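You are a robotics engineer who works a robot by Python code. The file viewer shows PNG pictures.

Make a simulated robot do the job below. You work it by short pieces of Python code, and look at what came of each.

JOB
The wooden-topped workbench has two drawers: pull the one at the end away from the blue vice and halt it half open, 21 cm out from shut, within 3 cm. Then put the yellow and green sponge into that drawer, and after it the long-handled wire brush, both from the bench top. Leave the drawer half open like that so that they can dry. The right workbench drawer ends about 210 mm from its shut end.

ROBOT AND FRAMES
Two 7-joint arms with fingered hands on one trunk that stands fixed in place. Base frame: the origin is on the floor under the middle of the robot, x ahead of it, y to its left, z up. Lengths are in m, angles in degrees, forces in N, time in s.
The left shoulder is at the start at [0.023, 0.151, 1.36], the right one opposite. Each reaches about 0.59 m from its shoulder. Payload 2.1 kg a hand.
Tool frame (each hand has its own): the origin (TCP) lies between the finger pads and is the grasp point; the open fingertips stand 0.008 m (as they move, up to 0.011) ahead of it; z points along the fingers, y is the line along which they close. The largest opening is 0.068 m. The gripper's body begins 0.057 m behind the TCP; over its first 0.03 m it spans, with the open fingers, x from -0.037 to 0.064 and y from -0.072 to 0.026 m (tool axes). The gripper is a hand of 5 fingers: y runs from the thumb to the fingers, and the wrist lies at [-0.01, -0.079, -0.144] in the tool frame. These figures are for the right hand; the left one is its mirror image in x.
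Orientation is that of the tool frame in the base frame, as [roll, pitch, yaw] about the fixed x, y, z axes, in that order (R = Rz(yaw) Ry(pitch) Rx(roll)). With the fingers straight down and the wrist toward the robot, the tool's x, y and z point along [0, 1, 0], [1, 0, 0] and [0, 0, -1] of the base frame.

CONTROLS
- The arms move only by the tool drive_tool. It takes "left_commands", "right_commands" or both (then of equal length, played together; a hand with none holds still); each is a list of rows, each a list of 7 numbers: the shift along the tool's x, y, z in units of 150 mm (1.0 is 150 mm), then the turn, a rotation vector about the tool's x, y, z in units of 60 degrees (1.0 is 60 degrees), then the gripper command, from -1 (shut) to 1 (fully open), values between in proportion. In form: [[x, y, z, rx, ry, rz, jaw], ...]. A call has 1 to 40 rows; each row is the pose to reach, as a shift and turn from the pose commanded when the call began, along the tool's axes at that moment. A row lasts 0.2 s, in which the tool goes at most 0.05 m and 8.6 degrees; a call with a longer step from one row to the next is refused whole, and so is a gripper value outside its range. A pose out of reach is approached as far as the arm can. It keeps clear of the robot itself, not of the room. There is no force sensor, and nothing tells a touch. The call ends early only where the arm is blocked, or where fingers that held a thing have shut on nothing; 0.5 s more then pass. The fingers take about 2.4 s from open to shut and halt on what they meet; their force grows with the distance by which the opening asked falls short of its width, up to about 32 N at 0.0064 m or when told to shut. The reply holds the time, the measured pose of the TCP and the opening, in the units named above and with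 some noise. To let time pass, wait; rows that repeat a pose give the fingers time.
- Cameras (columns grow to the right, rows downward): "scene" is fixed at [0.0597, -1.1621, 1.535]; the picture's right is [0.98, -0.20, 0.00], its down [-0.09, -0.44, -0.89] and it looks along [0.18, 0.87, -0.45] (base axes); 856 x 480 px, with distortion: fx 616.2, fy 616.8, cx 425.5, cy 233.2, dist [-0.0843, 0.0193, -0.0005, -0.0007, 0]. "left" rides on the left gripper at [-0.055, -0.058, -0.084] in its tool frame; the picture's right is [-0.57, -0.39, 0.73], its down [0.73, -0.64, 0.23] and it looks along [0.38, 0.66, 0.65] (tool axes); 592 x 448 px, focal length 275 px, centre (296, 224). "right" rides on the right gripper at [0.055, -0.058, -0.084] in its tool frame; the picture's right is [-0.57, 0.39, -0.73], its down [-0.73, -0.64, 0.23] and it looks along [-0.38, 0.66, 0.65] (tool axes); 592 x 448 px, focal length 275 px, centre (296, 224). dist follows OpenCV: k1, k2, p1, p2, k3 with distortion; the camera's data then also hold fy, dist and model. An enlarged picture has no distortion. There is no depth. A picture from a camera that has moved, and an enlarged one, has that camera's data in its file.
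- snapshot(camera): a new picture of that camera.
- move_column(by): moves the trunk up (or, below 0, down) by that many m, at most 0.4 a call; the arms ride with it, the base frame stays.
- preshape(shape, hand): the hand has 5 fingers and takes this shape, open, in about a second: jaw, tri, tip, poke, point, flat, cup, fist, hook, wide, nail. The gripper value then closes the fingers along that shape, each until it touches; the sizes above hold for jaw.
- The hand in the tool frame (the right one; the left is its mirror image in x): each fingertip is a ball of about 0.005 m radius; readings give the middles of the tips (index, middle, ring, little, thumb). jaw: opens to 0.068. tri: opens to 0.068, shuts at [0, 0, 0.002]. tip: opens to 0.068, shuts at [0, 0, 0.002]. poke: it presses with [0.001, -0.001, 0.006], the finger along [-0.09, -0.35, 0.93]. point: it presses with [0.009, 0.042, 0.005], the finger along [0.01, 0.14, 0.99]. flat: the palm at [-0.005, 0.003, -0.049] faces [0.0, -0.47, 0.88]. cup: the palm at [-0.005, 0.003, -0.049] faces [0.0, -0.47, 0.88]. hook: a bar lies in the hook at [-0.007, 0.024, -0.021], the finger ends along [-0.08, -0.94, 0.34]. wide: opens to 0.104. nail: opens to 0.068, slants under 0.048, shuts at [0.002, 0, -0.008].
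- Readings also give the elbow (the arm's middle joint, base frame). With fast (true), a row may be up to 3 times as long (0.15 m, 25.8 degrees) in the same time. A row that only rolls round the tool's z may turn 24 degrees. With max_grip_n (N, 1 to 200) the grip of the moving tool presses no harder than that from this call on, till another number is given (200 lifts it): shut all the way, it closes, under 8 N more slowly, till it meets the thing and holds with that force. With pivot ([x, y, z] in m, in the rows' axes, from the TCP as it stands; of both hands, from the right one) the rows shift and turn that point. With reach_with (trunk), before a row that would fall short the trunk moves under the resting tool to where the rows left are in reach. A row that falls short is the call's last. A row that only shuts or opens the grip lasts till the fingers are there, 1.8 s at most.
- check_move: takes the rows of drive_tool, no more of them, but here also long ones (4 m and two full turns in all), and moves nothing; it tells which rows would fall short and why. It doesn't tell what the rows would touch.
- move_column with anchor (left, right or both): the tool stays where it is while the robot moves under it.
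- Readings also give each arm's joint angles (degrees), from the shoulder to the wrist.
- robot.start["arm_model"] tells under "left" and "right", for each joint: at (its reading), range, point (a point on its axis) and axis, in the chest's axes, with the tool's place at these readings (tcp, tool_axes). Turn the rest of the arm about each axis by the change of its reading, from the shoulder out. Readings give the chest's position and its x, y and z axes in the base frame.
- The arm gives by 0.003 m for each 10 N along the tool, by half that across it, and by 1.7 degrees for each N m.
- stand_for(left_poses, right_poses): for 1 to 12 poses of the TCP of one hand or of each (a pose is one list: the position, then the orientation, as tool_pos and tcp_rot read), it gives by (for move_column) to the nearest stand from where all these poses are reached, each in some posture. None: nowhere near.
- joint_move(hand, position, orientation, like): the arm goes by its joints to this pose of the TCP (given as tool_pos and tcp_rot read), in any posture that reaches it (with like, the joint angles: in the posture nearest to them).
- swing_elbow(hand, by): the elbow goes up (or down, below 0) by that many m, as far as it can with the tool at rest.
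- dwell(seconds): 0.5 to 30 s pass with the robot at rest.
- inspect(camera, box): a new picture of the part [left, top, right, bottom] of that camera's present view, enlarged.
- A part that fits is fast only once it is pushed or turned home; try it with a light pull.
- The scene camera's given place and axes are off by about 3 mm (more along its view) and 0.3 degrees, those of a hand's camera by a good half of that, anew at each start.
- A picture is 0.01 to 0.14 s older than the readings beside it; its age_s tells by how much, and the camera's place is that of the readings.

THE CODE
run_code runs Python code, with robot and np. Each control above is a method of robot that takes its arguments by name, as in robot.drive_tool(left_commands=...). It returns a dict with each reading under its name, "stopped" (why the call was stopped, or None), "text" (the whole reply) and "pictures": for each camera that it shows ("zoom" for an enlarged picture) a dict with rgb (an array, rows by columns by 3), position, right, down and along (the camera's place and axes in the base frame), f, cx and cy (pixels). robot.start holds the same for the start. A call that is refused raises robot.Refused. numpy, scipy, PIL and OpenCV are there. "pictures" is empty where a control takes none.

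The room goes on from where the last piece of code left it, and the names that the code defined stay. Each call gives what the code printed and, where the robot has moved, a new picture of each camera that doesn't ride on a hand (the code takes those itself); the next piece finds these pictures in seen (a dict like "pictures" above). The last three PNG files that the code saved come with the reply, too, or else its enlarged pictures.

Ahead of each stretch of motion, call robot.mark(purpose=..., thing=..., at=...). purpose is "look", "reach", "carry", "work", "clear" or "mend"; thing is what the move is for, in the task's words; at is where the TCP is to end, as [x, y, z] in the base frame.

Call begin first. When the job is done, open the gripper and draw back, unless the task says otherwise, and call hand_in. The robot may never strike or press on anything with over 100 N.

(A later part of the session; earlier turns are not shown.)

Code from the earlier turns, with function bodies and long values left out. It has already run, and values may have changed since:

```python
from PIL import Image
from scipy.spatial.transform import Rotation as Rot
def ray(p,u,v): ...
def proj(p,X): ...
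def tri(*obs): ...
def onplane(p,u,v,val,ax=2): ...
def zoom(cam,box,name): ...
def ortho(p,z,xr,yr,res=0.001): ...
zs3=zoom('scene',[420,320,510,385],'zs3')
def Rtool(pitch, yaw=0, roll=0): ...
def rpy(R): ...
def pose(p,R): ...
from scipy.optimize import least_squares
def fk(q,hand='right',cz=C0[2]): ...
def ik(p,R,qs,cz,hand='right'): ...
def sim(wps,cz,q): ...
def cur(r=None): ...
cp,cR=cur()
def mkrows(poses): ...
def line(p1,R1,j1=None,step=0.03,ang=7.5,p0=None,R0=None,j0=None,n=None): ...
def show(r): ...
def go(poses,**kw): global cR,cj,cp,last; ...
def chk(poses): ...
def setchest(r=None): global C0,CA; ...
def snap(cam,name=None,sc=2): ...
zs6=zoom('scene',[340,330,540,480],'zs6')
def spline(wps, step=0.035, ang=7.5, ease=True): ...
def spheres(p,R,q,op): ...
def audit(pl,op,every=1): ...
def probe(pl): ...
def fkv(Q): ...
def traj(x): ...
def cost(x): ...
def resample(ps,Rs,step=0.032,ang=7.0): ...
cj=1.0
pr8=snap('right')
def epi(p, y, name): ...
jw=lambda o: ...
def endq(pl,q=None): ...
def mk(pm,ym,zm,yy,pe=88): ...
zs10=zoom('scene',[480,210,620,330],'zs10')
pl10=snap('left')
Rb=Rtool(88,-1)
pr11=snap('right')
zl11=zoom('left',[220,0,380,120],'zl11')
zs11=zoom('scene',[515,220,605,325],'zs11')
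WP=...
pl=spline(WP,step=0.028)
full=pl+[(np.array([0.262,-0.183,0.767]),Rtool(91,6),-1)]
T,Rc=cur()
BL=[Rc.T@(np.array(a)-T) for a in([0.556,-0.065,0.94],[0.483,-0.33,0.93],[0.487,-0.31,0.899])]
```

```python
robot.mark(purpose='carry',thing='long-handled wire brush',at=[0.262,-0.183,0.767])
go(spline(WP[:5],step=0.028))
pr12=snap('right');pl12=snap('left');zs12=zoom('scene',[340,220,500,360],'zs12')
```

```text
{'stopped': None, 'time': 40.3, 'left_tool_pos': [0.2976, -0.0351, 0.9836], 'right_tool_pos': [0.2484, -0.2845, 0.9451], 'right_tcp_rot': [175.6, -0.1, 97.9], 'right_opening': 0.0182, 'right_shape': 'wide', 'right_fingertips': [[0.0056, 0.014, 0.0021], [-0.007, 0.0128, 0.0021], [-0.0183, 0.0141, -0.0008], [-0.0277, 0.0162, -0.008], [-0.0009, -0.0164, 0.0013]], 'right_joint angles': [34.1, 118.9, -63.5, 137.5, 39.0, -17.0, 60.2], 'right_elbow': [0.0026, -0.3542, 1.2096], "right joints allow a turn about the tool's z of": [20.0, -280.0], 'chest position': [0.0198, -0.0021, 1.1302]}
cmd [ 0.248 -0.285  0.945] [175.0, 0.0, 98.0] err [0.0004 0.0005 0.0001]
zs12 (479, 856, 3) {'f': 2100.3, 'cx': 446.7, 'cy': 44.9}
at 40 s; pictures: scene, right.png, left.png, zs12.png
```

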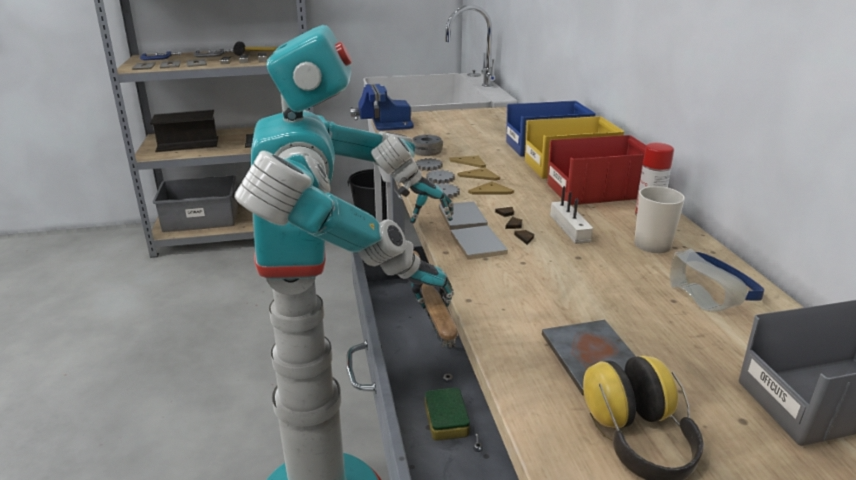

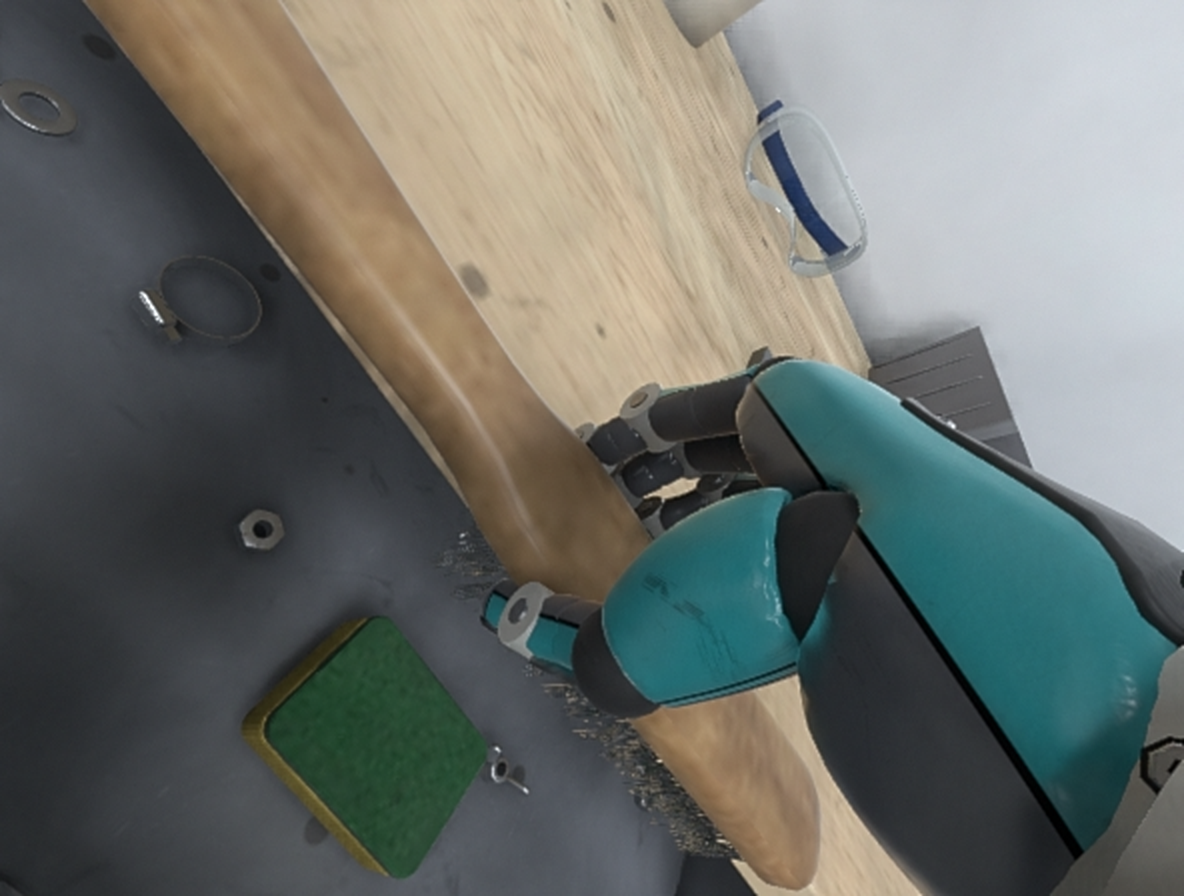

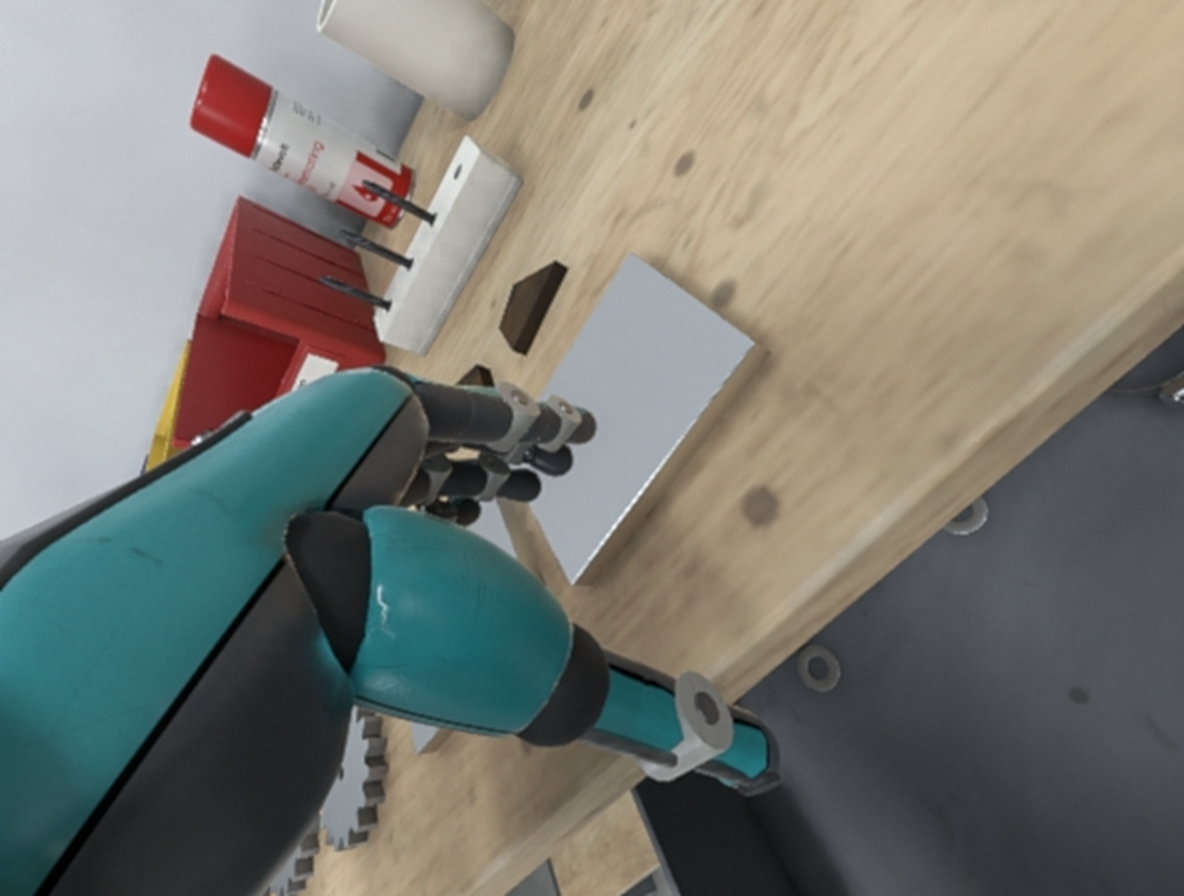

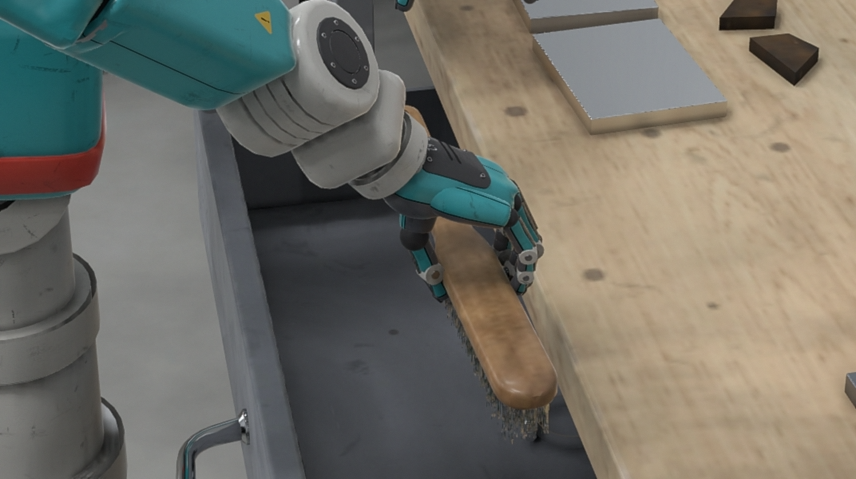

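```python
from scipy.spatial import ConvexHull
# brush model: origin at the wood's middle where gripped, +y toward the handle
sy=np.array([-0.115,-0.113,-0.109,-0.104,-0.098,-0.05,0.012,0.02,0.03,0.04,0.09,0.143,0.15,0.155,0.157])
hw=np.array([0.002,0.007,0.0115,0.0142,0.0155,0.0155,0.0155,0.0145,0.0115,0.010,0.0115,0.013,0.0115,0.007,0.002])
ht=np.array([0.003,0.0055,0.0065,0.007,0.007,0.007,0.007,0.007,0.007,0.007,0.0075,0.008,0.0075,0.006,0.003])
th=np.linspace(0,2*np.pi,24,endpoint=False);se=lambda v:np.sign(v)*np.abs(v)**0.6
RING=np.stack([hw[:,None]*se(np.cos(th)),np.repeat(sy[:,None],24,1),ht[:,None]*se(np.sin(th))],2)
def sdist(p,x,pts):
    uv=proj(p,Rot.from_euler('yxz',x[3:],degrees=True).apply(RING.reshape(-1,3))+x[:3]).reshape(len(sy),24,2)
    d=[]
    for i in range(len(sy)-1):
        eq=ConvexHull(uv[i:i+2].reshape(-1,2)).equations;d.append((pts@eq[:,:2].T+eq[:,2]).max(1))
    return np.min(d,0)
def fitb(obs,x0):
    def f(x):
        o=[sdist(p,np.r_[x[:3]+(x[6:9] if sc else 0),x[3:6]],np.array(pts,float))*w for p,pts,w,sc in obs]
        return np.concatenate(o+[(x[:3]-x0[:3])*200,(x[6:9]-[0.002,0,0])*800])
    s=least_squares(f,np.r_[x0,0.002,0,0],x_scale=[.001]*3+[1]*3+[.001]*3,diff_step=None);print(s.x.round(4),np.abs(s.fun).max().round(1));return s.x
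h12=np.array([(83,0),(283,0),(210,163),(380,165),(330,320),(470,300),(440,455),(540,400),(480,530),(605,468),(640,737),(700,822),(780,889),(817,860),(815,785),(770,717)])/2
s12=[(455,290),(480,360),(500,400),(525,409),(550,402),(557,380),(535,325),(500,262),(413,107),(425,122)]
xb=fitb([(pr12,h12,1,0),(zs12,s12,0.6,1)],np.array([0.248,-0.284,0.955,0,5,0.]))
print('floor',tri((pr12,315/2,832/2),(zs6,391,307)),'nut',tri((pr12,262/2,529/2),(pr8,238/2,88/2),(zs6,451,146)))
setchest()
pl=spline([WP[4]]+WP[5:],step=0.025);full=pl+[(np.array([0.262,-0.183,0.767]),Rtool(91,6),-1)]
audit(full,0.02);chk(full)
```

```text
[ 2.5000e-01 -2.8730e-01  9.4890e-01 -6.2565e+00  1.2234e+00  2.8257e+00
  1.6000e-03  2.3000e-03  2.7000e-03] 3.5
floor (array([ 0.2232, -0.3788,  0.7448]), [0.0019, 0.0019]) nut (array([ 0.2861, -0.2604,  0.7506]), [0.0011, 0.0011, 0.0017])
0 [ 0.244 -0.282  0.934] [ 36 116 -67 136  35 -18  61] 0.0 {'bench': (0.045, 'tip')}
1 [ 0.238 -0.276  0.915] [ 39 112 -73 137  28 -22  65] 0.0 {'bench': (0.04, 'tip')}
2 [ 0.234 -0.267  0.894] [ 42 107 -79 137  20 -26  69] 0.0 {'bench': (0.036, 'pip')}
3 [ 0.235 -0.255  0.876] [ 42 101 -82 136  14 -30  74] 0.0 {'bench': (0.031, 'pip')}
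4 [ 0.236 -0.239  0.859] [ 41  95 -84 136   9 -36  77] 0.0 {'bench': (0.029, 'pip')}
5 [ 0.239 -0.222  0.844] [ 40  89 -85 135   6 -41  80] 0.0 {'bench': (0.026, 'mcp')}
6 [ 0.243 -0.207  0.827] [ 39  82 -85 132   4 -46  81] 0.0 {'front': (0.042, 'cam'), 'bench': (0.022, 'mcp')}
7 [ 0.248 -0.195  0.809] [ 38  76 -86 128   2 -48  82] 0.0 {'front': (0.027, 'cam'), 'bench': (0.017, 'mcp')}
8 [ 0.253 -0.188  0.796] [ 38  72 -86 124   1 -49  83] 0.0 {'front': (0.021, 'cam'), 'bench': (0.015, 'mcp')}
9 [ 0.256 -0.185  0.788] [ 38  70 -86 122   1 -49  83] 0.0 {'front': (0.019, 'cam'), 'bench': (0.018, 'mcp')}
10 [ 0.262 -0.183  0.767] [ 36  65 -86 115  -1 -46  84] 0.0 {'front': (0.018, 'hous'), 'bench': (0.033, 'mcp')}
every row is in reach
right fingertips at the last pose, as now bent (base frame): [[0.274, -0.176, 0.764], [0.274, -0.188, 0.764], [0.276, -0.199, 0.766], [0.279, -0.209, 0.774], [0.246, -0.185, 0.766]]
at 40 s; pictures: scene
```

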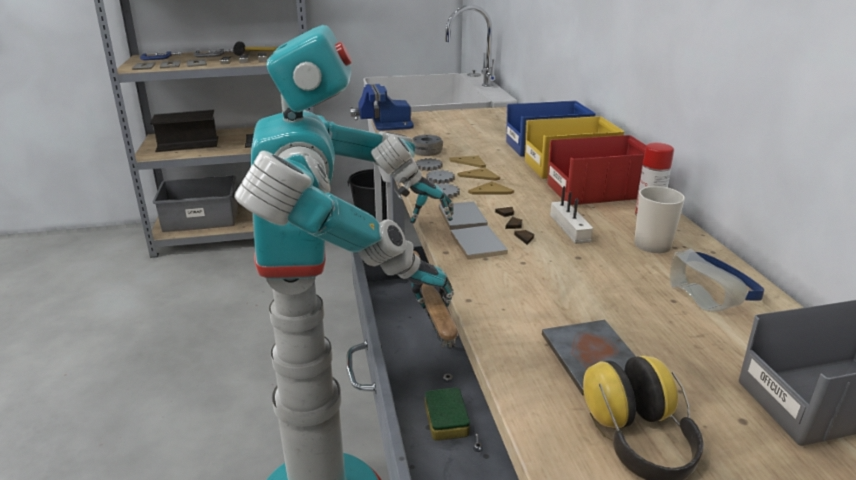

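```python
pl=spline([WP[4],[0.236,-0.262,0.89,88,5,-1],[0.241,-0.2,0.825,90,2,-1],[0.252,-0.174,0.79,91,0,-1],[0.261,-0.17,0.769,91,0,-1]],step=0.025)
audit(pl,0.02)
t=robot.check_move(right_commands=mkrows(pl))['text'];print(t)
if t.startswith('every'):
    robot.mark(purpose='carry',thing='long-handled wire brush',at=[0.261,-0.17,0.769])
    go(pl)
    pr13=snap('right');pl13=snap('left');zs13=zoom('scene',[350,280,500,420],'zs13')
```

```text
0 [ 0.244 -0.282  0.933] [ 37 115 -67 137  35 -20  62] 0.0 {'bench': (0.045, 'tip')}
1 [ 0.239 -0.275  0.915] [ 40 111 -73 138  27 -24  67] 0.0 {'bench': (0.039, 'tip')}
2 [ 0.236 -0.264  0.894] [ 42 106 -79 138  19 -30  73] 0.0 {'bench': (0.035, 'pip')}
3 [ 0.236 -0.251  0.875] [ 42 100 -82 137  12 -35  78] 0.0 {'bench': (0.031, 'pip')}
4 [ 0.237 -0.235  0.859] [ 41  94 -83 137   8 -42  82] 0.0 {'bench': (0.03, 'pip')}
5 [ 0.239 -0.218  0.843] [ 39  87 -84 136   5 -47  84] 0.0 {'bench': (0.028, 'mcp')}
6 [ 0.241 -0.202  0.827] [ 38  80 -85 134   2 -52  86] 0.0 {'front': (0.042, 'cam'), 'bench': (0.026, 'mcp')}
7 [ 0.245 -0.186  0.81 ] [ 37  73 -86 130   1 -56  88] 0.0 {'front': (0.03, 'cam'), 'bench': (0.022, 'mcp')}
8 [ 0.251 -0.175  0.792] [ 36  67 -86 125   0 -58  88] 0.0 {'front': (0.022, 'cam'), 'bench': (0.021, 'mcp')}
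9 [ 0.257 -0.171  0.777] [ 36  64 -86 120  -1 -57  89] 0.0 {'front': (0.017, 'hous'), 'bench': (0.027, 'mcp')}
10 [ 0.261 -0.17   0.769] [ 36  62 -86 117  -1 -55  89] 0.0 {'front': (0.016, 'hous'), 'bench': (0.033, 'mcp')}
every row is in reach
right fingertips at the last pose, as now bent (base frame): [[0.273, -0.165, 0.766], [0.272, -0.177, 0.766], [0.273, -0.188, 0.768], [0.276, -0.198, 0.776], [0.244, -0.171, 0.768]]
{'stopped': None, 'time': 43.0, 'left_tool_pos': [0.2976, -0.0351, 0.9837], 'right_tool_pos': [0.2586, -0.1688, 0.7689], 'right_tcp_rot': [-178.7, 0.2, 90.1], 'right_opening': 0.0176, 'right_shape': 'wide', 'right_fingertips': [[0.0056, 0.014, 0.0021], [-0.007, 0.0128, 0.0021], [-0.0177, 0.0138, -0.0003], [-0.0283, 0.0141, -0.0084], [0.0015, -0.015, 0.001]], 'right_joint angles': [37.1, 62.2, -88.8, 118.7, -2.4, -56.6, 90.5], 'right_elbow': [0.1064, -0.332, 1.0242], "right joints allow a turn about the tool's z of": [120.0, -330.0], 'chest position': [0.0215, -0.0021, 1.1295]}
cmd [ 0.261 -0.17   0.769] [-179.0, 0.0, 90.0] err [-0.0024  0.0012 -0.0001]
zs13 (479, 856, 3) {'f': 2084.7, 'cx': 429.5, 'cy': -158.4}
at 43 s; pictures: scene, right.png, left.png, zs13.png
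```

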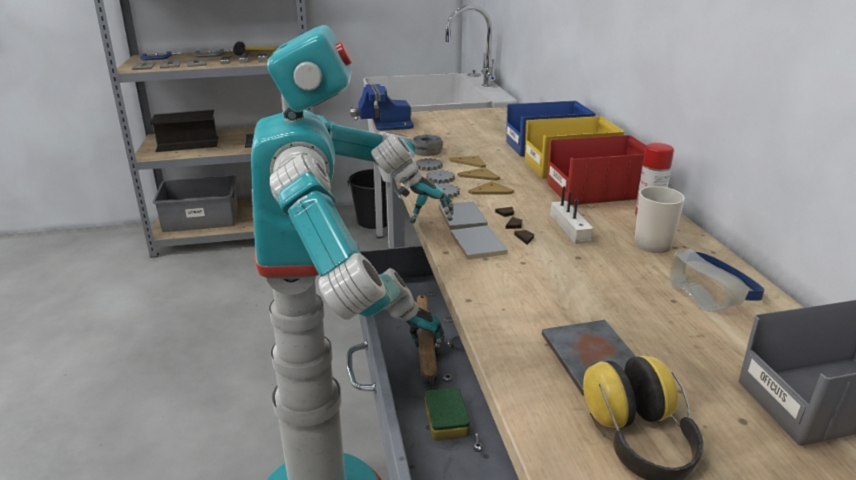

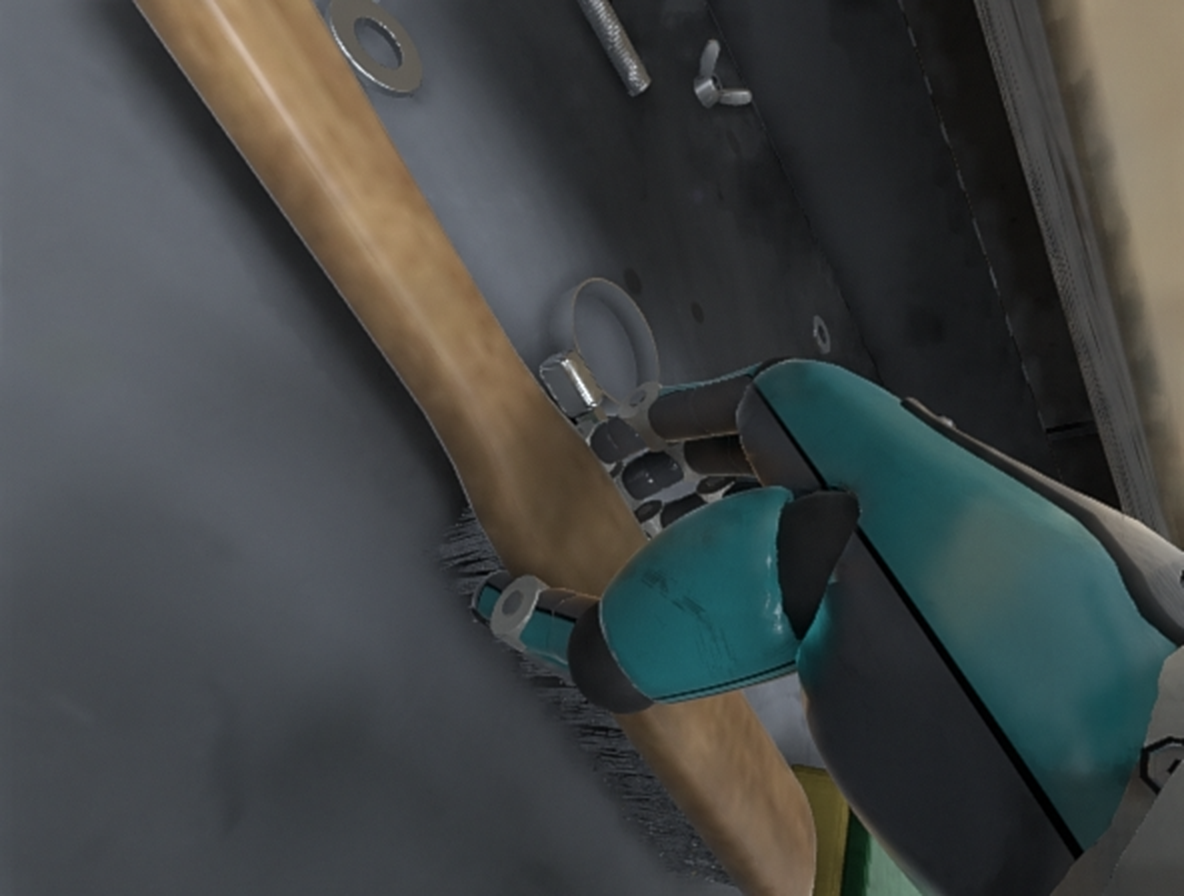

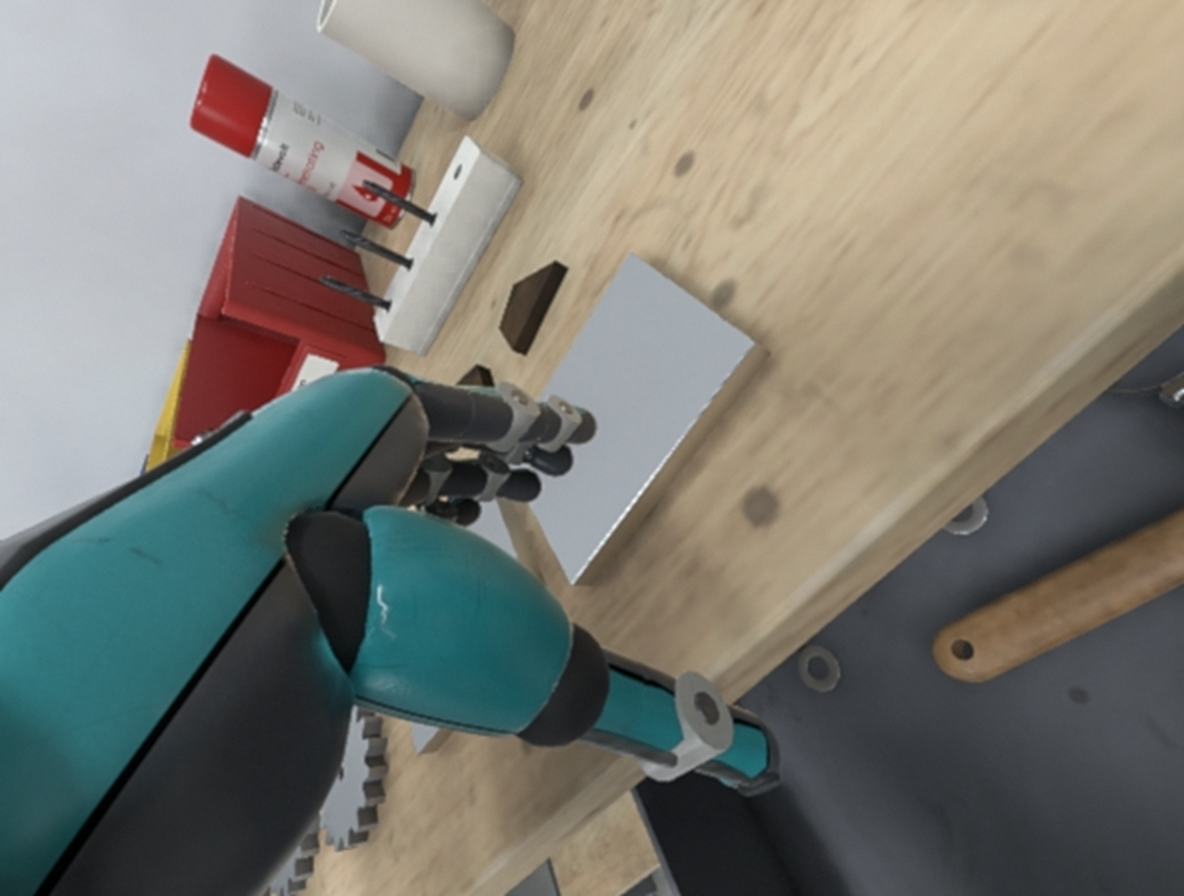

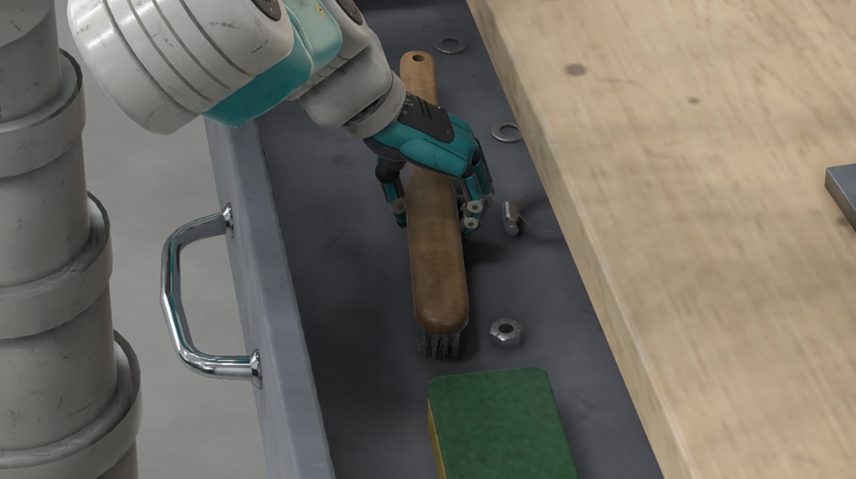

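```python
h=tri((zs13,418,58),(pl13,962/2,650/2));print('hole',h,'on bench it was',tri((zs10,357,106),(pl10,552/2,171/2)))
print('bristle end',onplane(zs13,440,356,0.7445))
if h[0][2]<0.792:
    robot.mark(purpose='clear',thing='long-handled wire brush',at=[0.261,-0.17,0.769])
    go([(cp,cR,jw(0.052))])
    pr14=snap('right');zs14=zoom('scene',[350,280,500,420],'zs14')
    setchest()
    plr=spline([[0.261,-0.17,0.769,91,0,cj],[0.258,-0.171,0.793,91,0,cj],[0.238,-0.19,0.83,89,0,cj],[0.23,-0.235,0.885,85,0,cj+0.05],[0.23,-0.29,0.95,80,0,jw(0.068)]],step=0.03)
    audit(plr,0.056);chk(plr)
```

```text
hole (array([ 0.2813, -0.028 ,  0.7861]), [0.0024, 0.0024]) on bench it was (array([ 0.5134, -0.0762,  0.9381]), [0.0001, 0.0001])
bristle end [ 0.2483 -0.2682  0.7445]
{'stopped': None, 'time': 44.2, 'left_tool_pos': [0.2977, -0.0351, 0.9836], 'right_tool_pos': [0.2587, -0.169, 0.7694], 'right_tcp_rot': [-178.7, 0.2, 90.1], 'right_opening': 0.0538, 'right_shape': 'wide', 'right_fingertips': [[0.0036, 0.0307, 0.0032], [-0.0066, 0.0303, 0.0036], [-0.0177, 0.0318, -0.0007], [-0.0284, 0.0307, -0.0088], [0.0005, -0.032, 0.0024]], 'right_joint angles': [37.2, 62.3, -88.8, 118.8, -2.3, -56.7, 90.4], 'right_elbow': [0.1064, -0.332, 1.0242], "right joints allow a turn about the tool's z of": [120.0, -330.0], 'chest position': [0.0214, -0.0021, 1.1295]}
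cmd [ 0.261 -0.17   0.769] [-179.0, 0.0, 90.0] err [-0.0023  0.001   0.0004]
zs14 (479, 856, 3) {'f': 2084.7, 'cx': 429.5, 'cy': -158.4}
0 [ 0.259 -0.17   0.785] [ 39  65 -88 122   0 -58  89] 0.0 {'front': (0.024, 'hous'), 'bench': (0.019, 'mcp')}
1 [ 0.25  -0.177  0.81 ] [ 40  71 -88 131   1 -60  89] 0.0 {'front': (0.033, 'cam'), 'bench': (0.018, 'mcp')}
2 [ 0.237 -0.192  0.833] [ 39  79 -87 138  -1 -59  90] 0.0 {'front': (0.037, 'thumb2'), 'bench': (0.021, 'pip')}
3 [ 0.233 -0.21   0.856] [ 40  88 -87 142  -1 -54  90] 0.0 {'front': (0.035, 'thumb'), 'bench': (0.026, 'pip')}
4 [ 0.23  -0.229  0.878] [ 39  97 -83 143   1 -45  91] 5.3 {'front': (0.036, 'thumb'), 'bench': (0.03, 'pip')}
5 [ 0.23  -0.249  0.901] [ 32 107 -74 143   0 -36  95] 8.1 {'front': (0.049, 'thumb'), 'bench': (0.03, 'tip')}
6 [ 0.23  -0.268  0.924] [ 28 116 -69 143  -5 -28 103] 6.8 {'bench': (0.04, 'tip')}
7 [ 0.23  -0.282  0.941] [ 30 122 -70 143  -8 -23 108] 3.4 {}
8 [ 0.23 -0.29  0.95] [ 32 125 -71 143  -9 -20 110] 0.8 {}
right hand would fall short: row 5, 6, 7, 8, 9 (row 5: joint 4 at its end (1 is at the shoulder); short by 0.015 m and 1.0 degrees; another posture of the arm reaches the last pose; with reach_with the robot looks for a place from which the rows are in reach)
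right fingertips at the last pose, as now bent (base frame): [[0.26, -0.286, 0.952], [0.26, -0.297, 0.952], [0.261, -0.308, 0.955], [0.258, -0.318, 0.964], [0.198, -0.29, 0.942]]
at 44 s; pictures: scene, right.png, zs14.png
```

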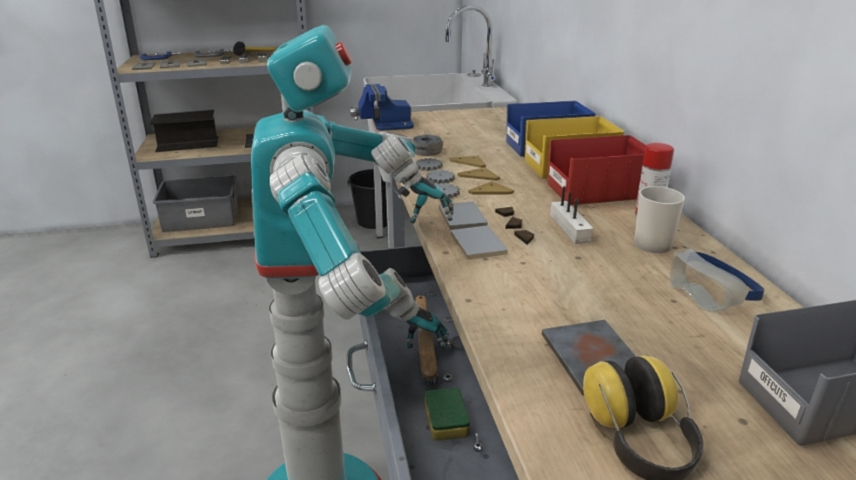

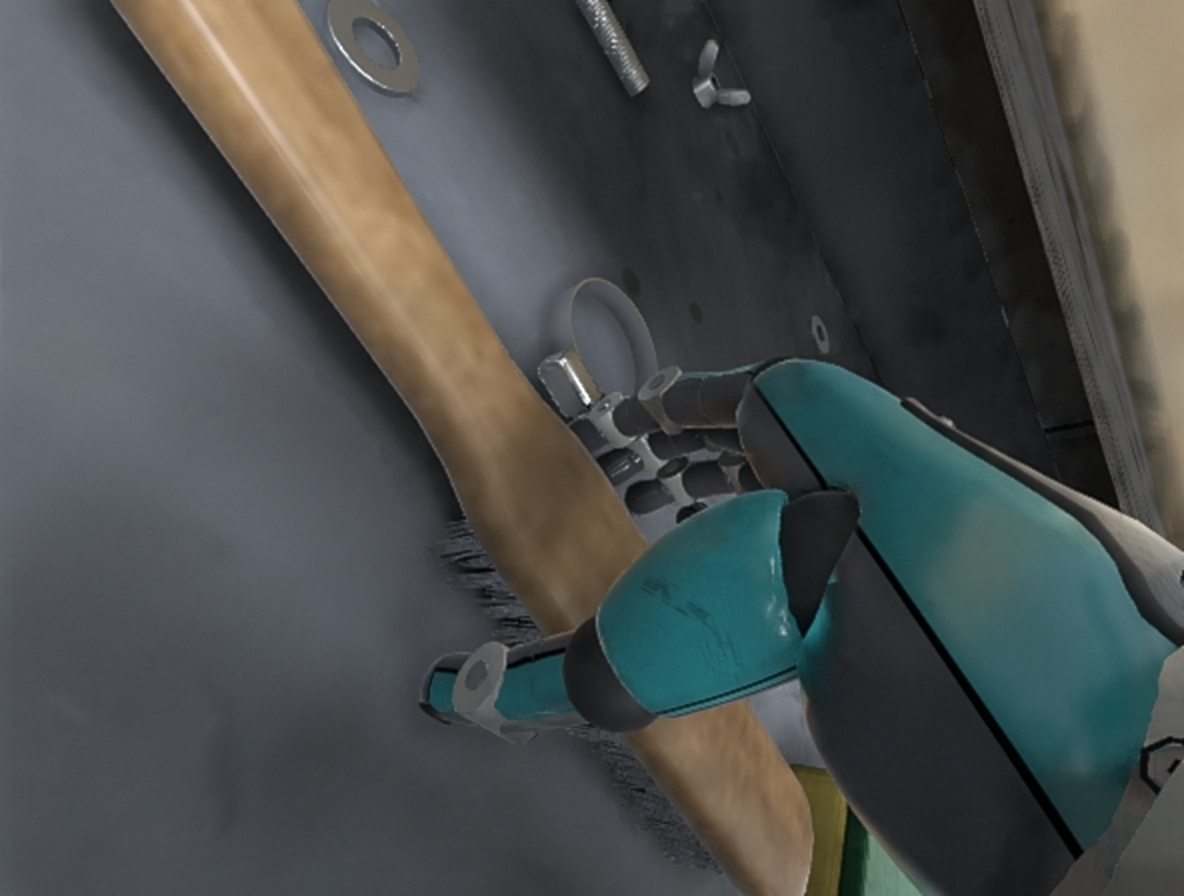

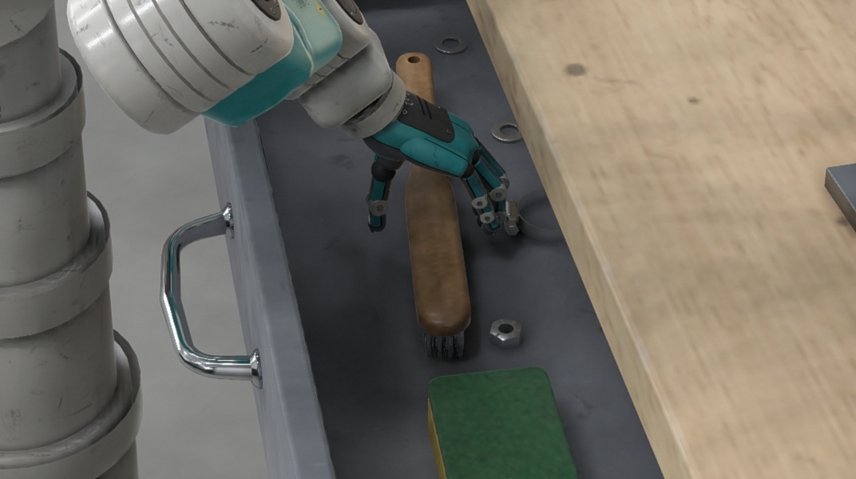

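```python
plr=spline([[0.261,-0.17,0.769,91,0,cj],[0.258,-0.172,0.794,91,0,cj],[0.24,-0.205,0.83,90,0,cj],[0.235,-0.265,0.885,88,0,cj+0.05],[0.24,-0.31,0.94,87,0,0.3],[0.245,-0.33,0.985,86,0,0.65]],step=0.03)
audit(plr,0.056)
t=robot.check_move(right_commands=mkrows(plr))['text'];print(t)
if t.startswith('every'):
    robot.mark(purpose='clear',thing='long-handled wire brush',at=[0.245,-0.33,0.985])
    go(plr)
    pr15=snap('right');zs15=zoom('scene',[330,280,520,460],'zs15');zs16=zoom('scene',[330,330,410,400],'zs16')
```

```text
0 [ 0.26  -0.171  0.785] [ 39  65 -88 122   0 -58  89] 0.0 {'front': (0.024, 'hous'), 'bench': (0.02, 'mcp')}
1 [ 0.252 -0.18   0.808] [ 40  71 -87 129   2 -59  88] 0.0 {'front': (0.033, 'cam'), 'bench': (0.016, 'mcp')}
2 [ 0.241 -0.201  0.826] [ 40  80 -87 134   2 -55  89] 0.0 {'front': (0.041, 'thumb2'), 'bench': (0.019, 'pip')}
3 [ 0.238 -0.222  0.846] [ 41  88 -86 137   4 -49  87] 0.0 {'front': (0.038, 'thumb2'), 'bench': (0.021, 'pip')}
4 [ 0.236 -0.244  0.865] [ 42  96 -85 139   7 -42  85] 0.0 {'front': (0.038, 'thumb'), 'bench': (0.023, 'pip')}
5 [ 0.235 -0.265  0.885] [ 42 104 -82 139  13 -35  82] 0.0 {'front': (0.044, 'thumb'), 'bench': (0.025, 'little')}
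6 [ 0.236 -0.285  0.907] [ 40 111 -76 137  21 -28  77] 0.0 {'bench': (0.025, 'tip')}
7 [ 0.239 -0.303  0.929] [ 34 118 -67 135  29 -20  73] 0.0 {'bench': (0.035, 'tip')}
8 [ 0.242 -0.318  0.955] [ 26 126 -60 133  35 -11  73] 0.0 {}
9 [ 0.244 -0.326  0.974] [ 22 132 -56 131  38  -4  74] 0.0 {}
10 [ 0.245 -0.33   0.985] [ 19 135 -55 130  39  -1  75] 0.0 {}
every row is in reach
right fingertips at the last pose, as now bent (base frame): [[0.276, -0.326, 0.984], [0.276, -0.337, 0.984], [0.277, -0.348, 0.987], [0.275, -0.358, 0.996], [0.213, -0.33, 0.981]]
{'stopped': None, 'time': 46.9, 'left_tool_pos': [0.2976, -0.0352, 0.9836], 'right_tool_pos': [0.2435, -0.3305, 0.9851], 'right_tcp_rot': [176.8, 0.1, 90.0], 'right_opening': 0.0808, 'right_shape': 'wide', 'right_fingertips': [[0.0026, 0.0451, -0.0008], [-0.0071, 0.0478, -0.0026], [-0.019, 0.0478, -0.0039], [-0.0297, 0.0444, -0.0193], [-0.0004, -0.0476, -0.003]], 'right_joint angles': [19.7, 136.5, -55.2, 131.1, 53.6, -0.4, 60.8], 'right_elbow': [0.0145, -0.3174, 1.2703], "right joints allow a turn about the tool's z of": [90.0, -360.0], 'chest position': [0.0211, -0.0008, 1.1293]}
cmd [ 0.245 -0.33   0.985] [176.0, 0.0, 90.0] err [-0.0015 -0.0005  0.0001]
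zs15 (479, 856, 3) {'f': 1613.4, 'cx': 429.0, 'cy': -122.6}
zs16 (479, 856, 3) {'f': 4151.5, 'cx': 804.2, 'cy': -653.0}
at 47 s; pictures: scene, right.png, zs15.png, zs16.png
```

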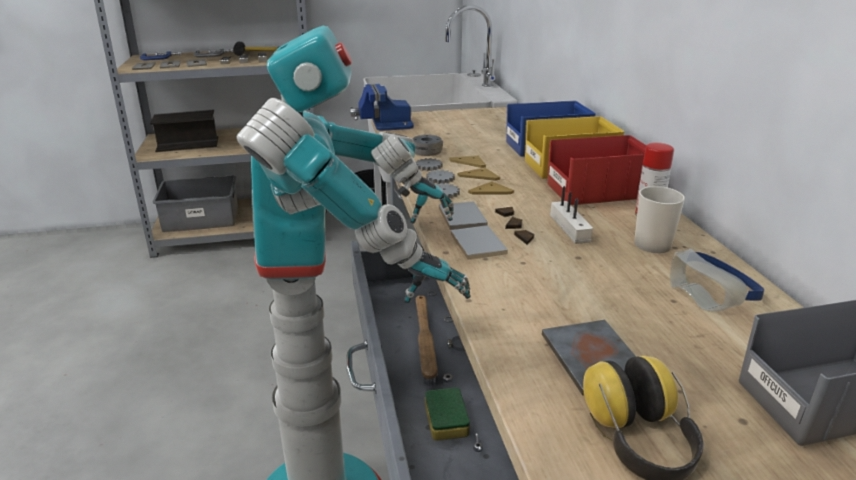

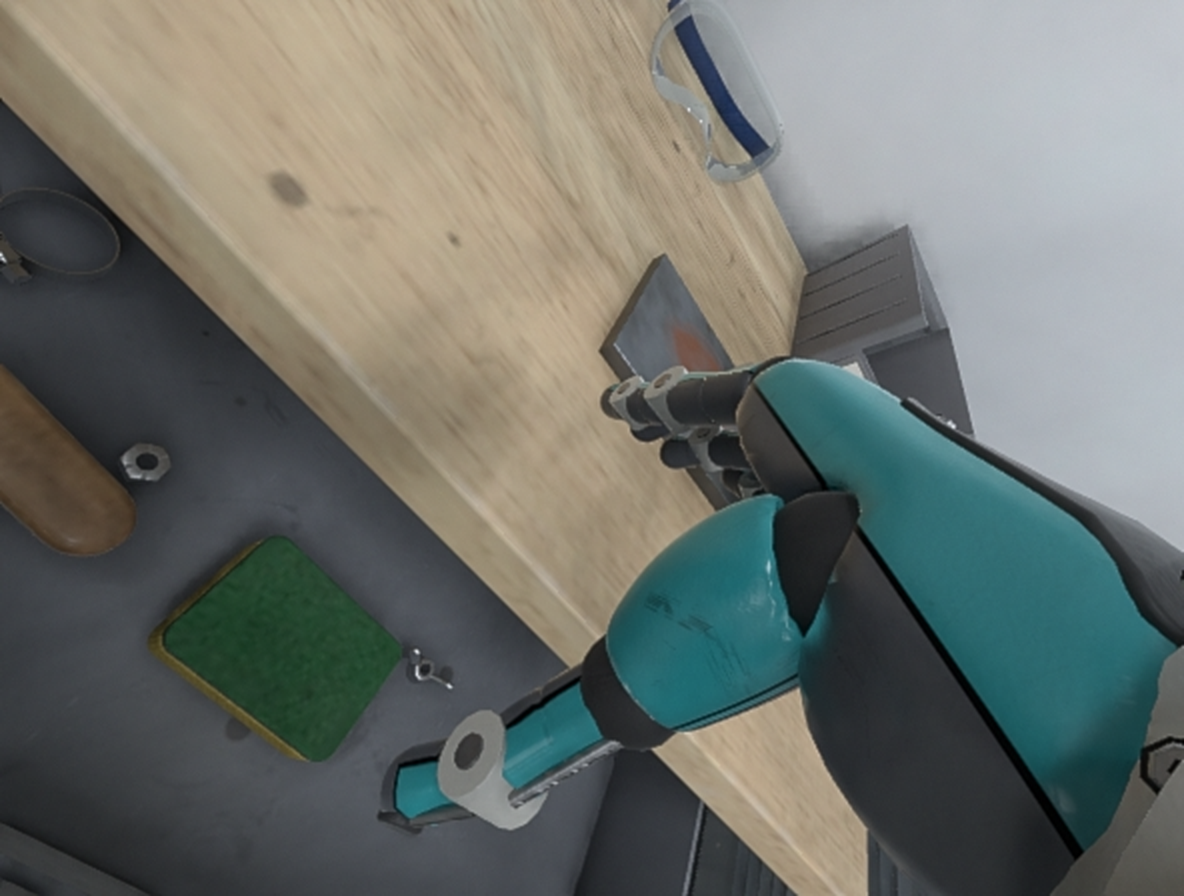

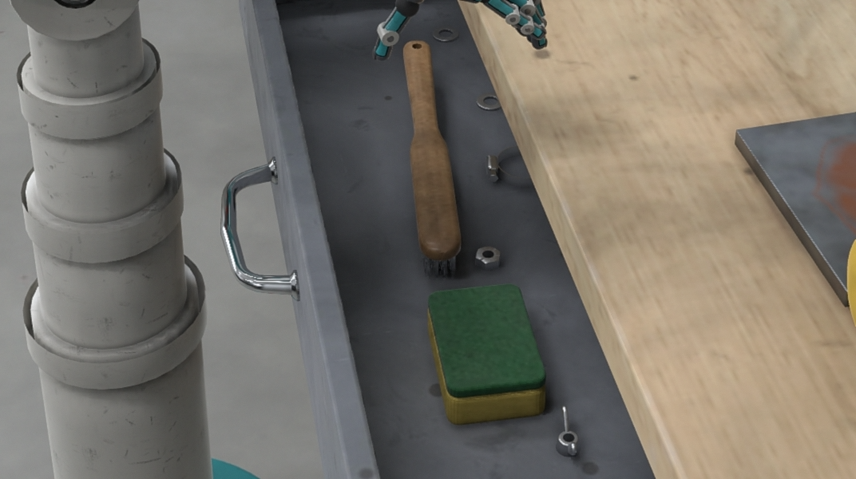

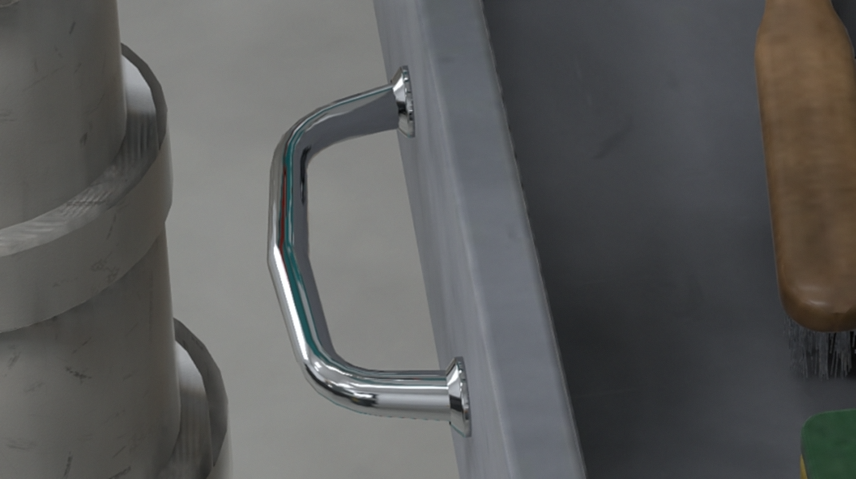

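```python
a=onplane(zs3,412,250,0.798);b=onplane(zs16,289,256,0.798);print(a,b,a[0]-b[0]);print('foot',onplane(zs16,408,102,0.798),onplane(zs16,463,397,0.798))
```

```text
[ 0.3175 -0.2569  0.798 ] [ 0.1015 -0.2535  0.798 ] 0.216
foot [ 0.1414 -0.1919  0.798 ] [ 0.1408 -0.3195  0.798 ]
at 47 s; pictures: none, as the robot has not moved
```

Request:
hand_in()

```text
Handed in.
```

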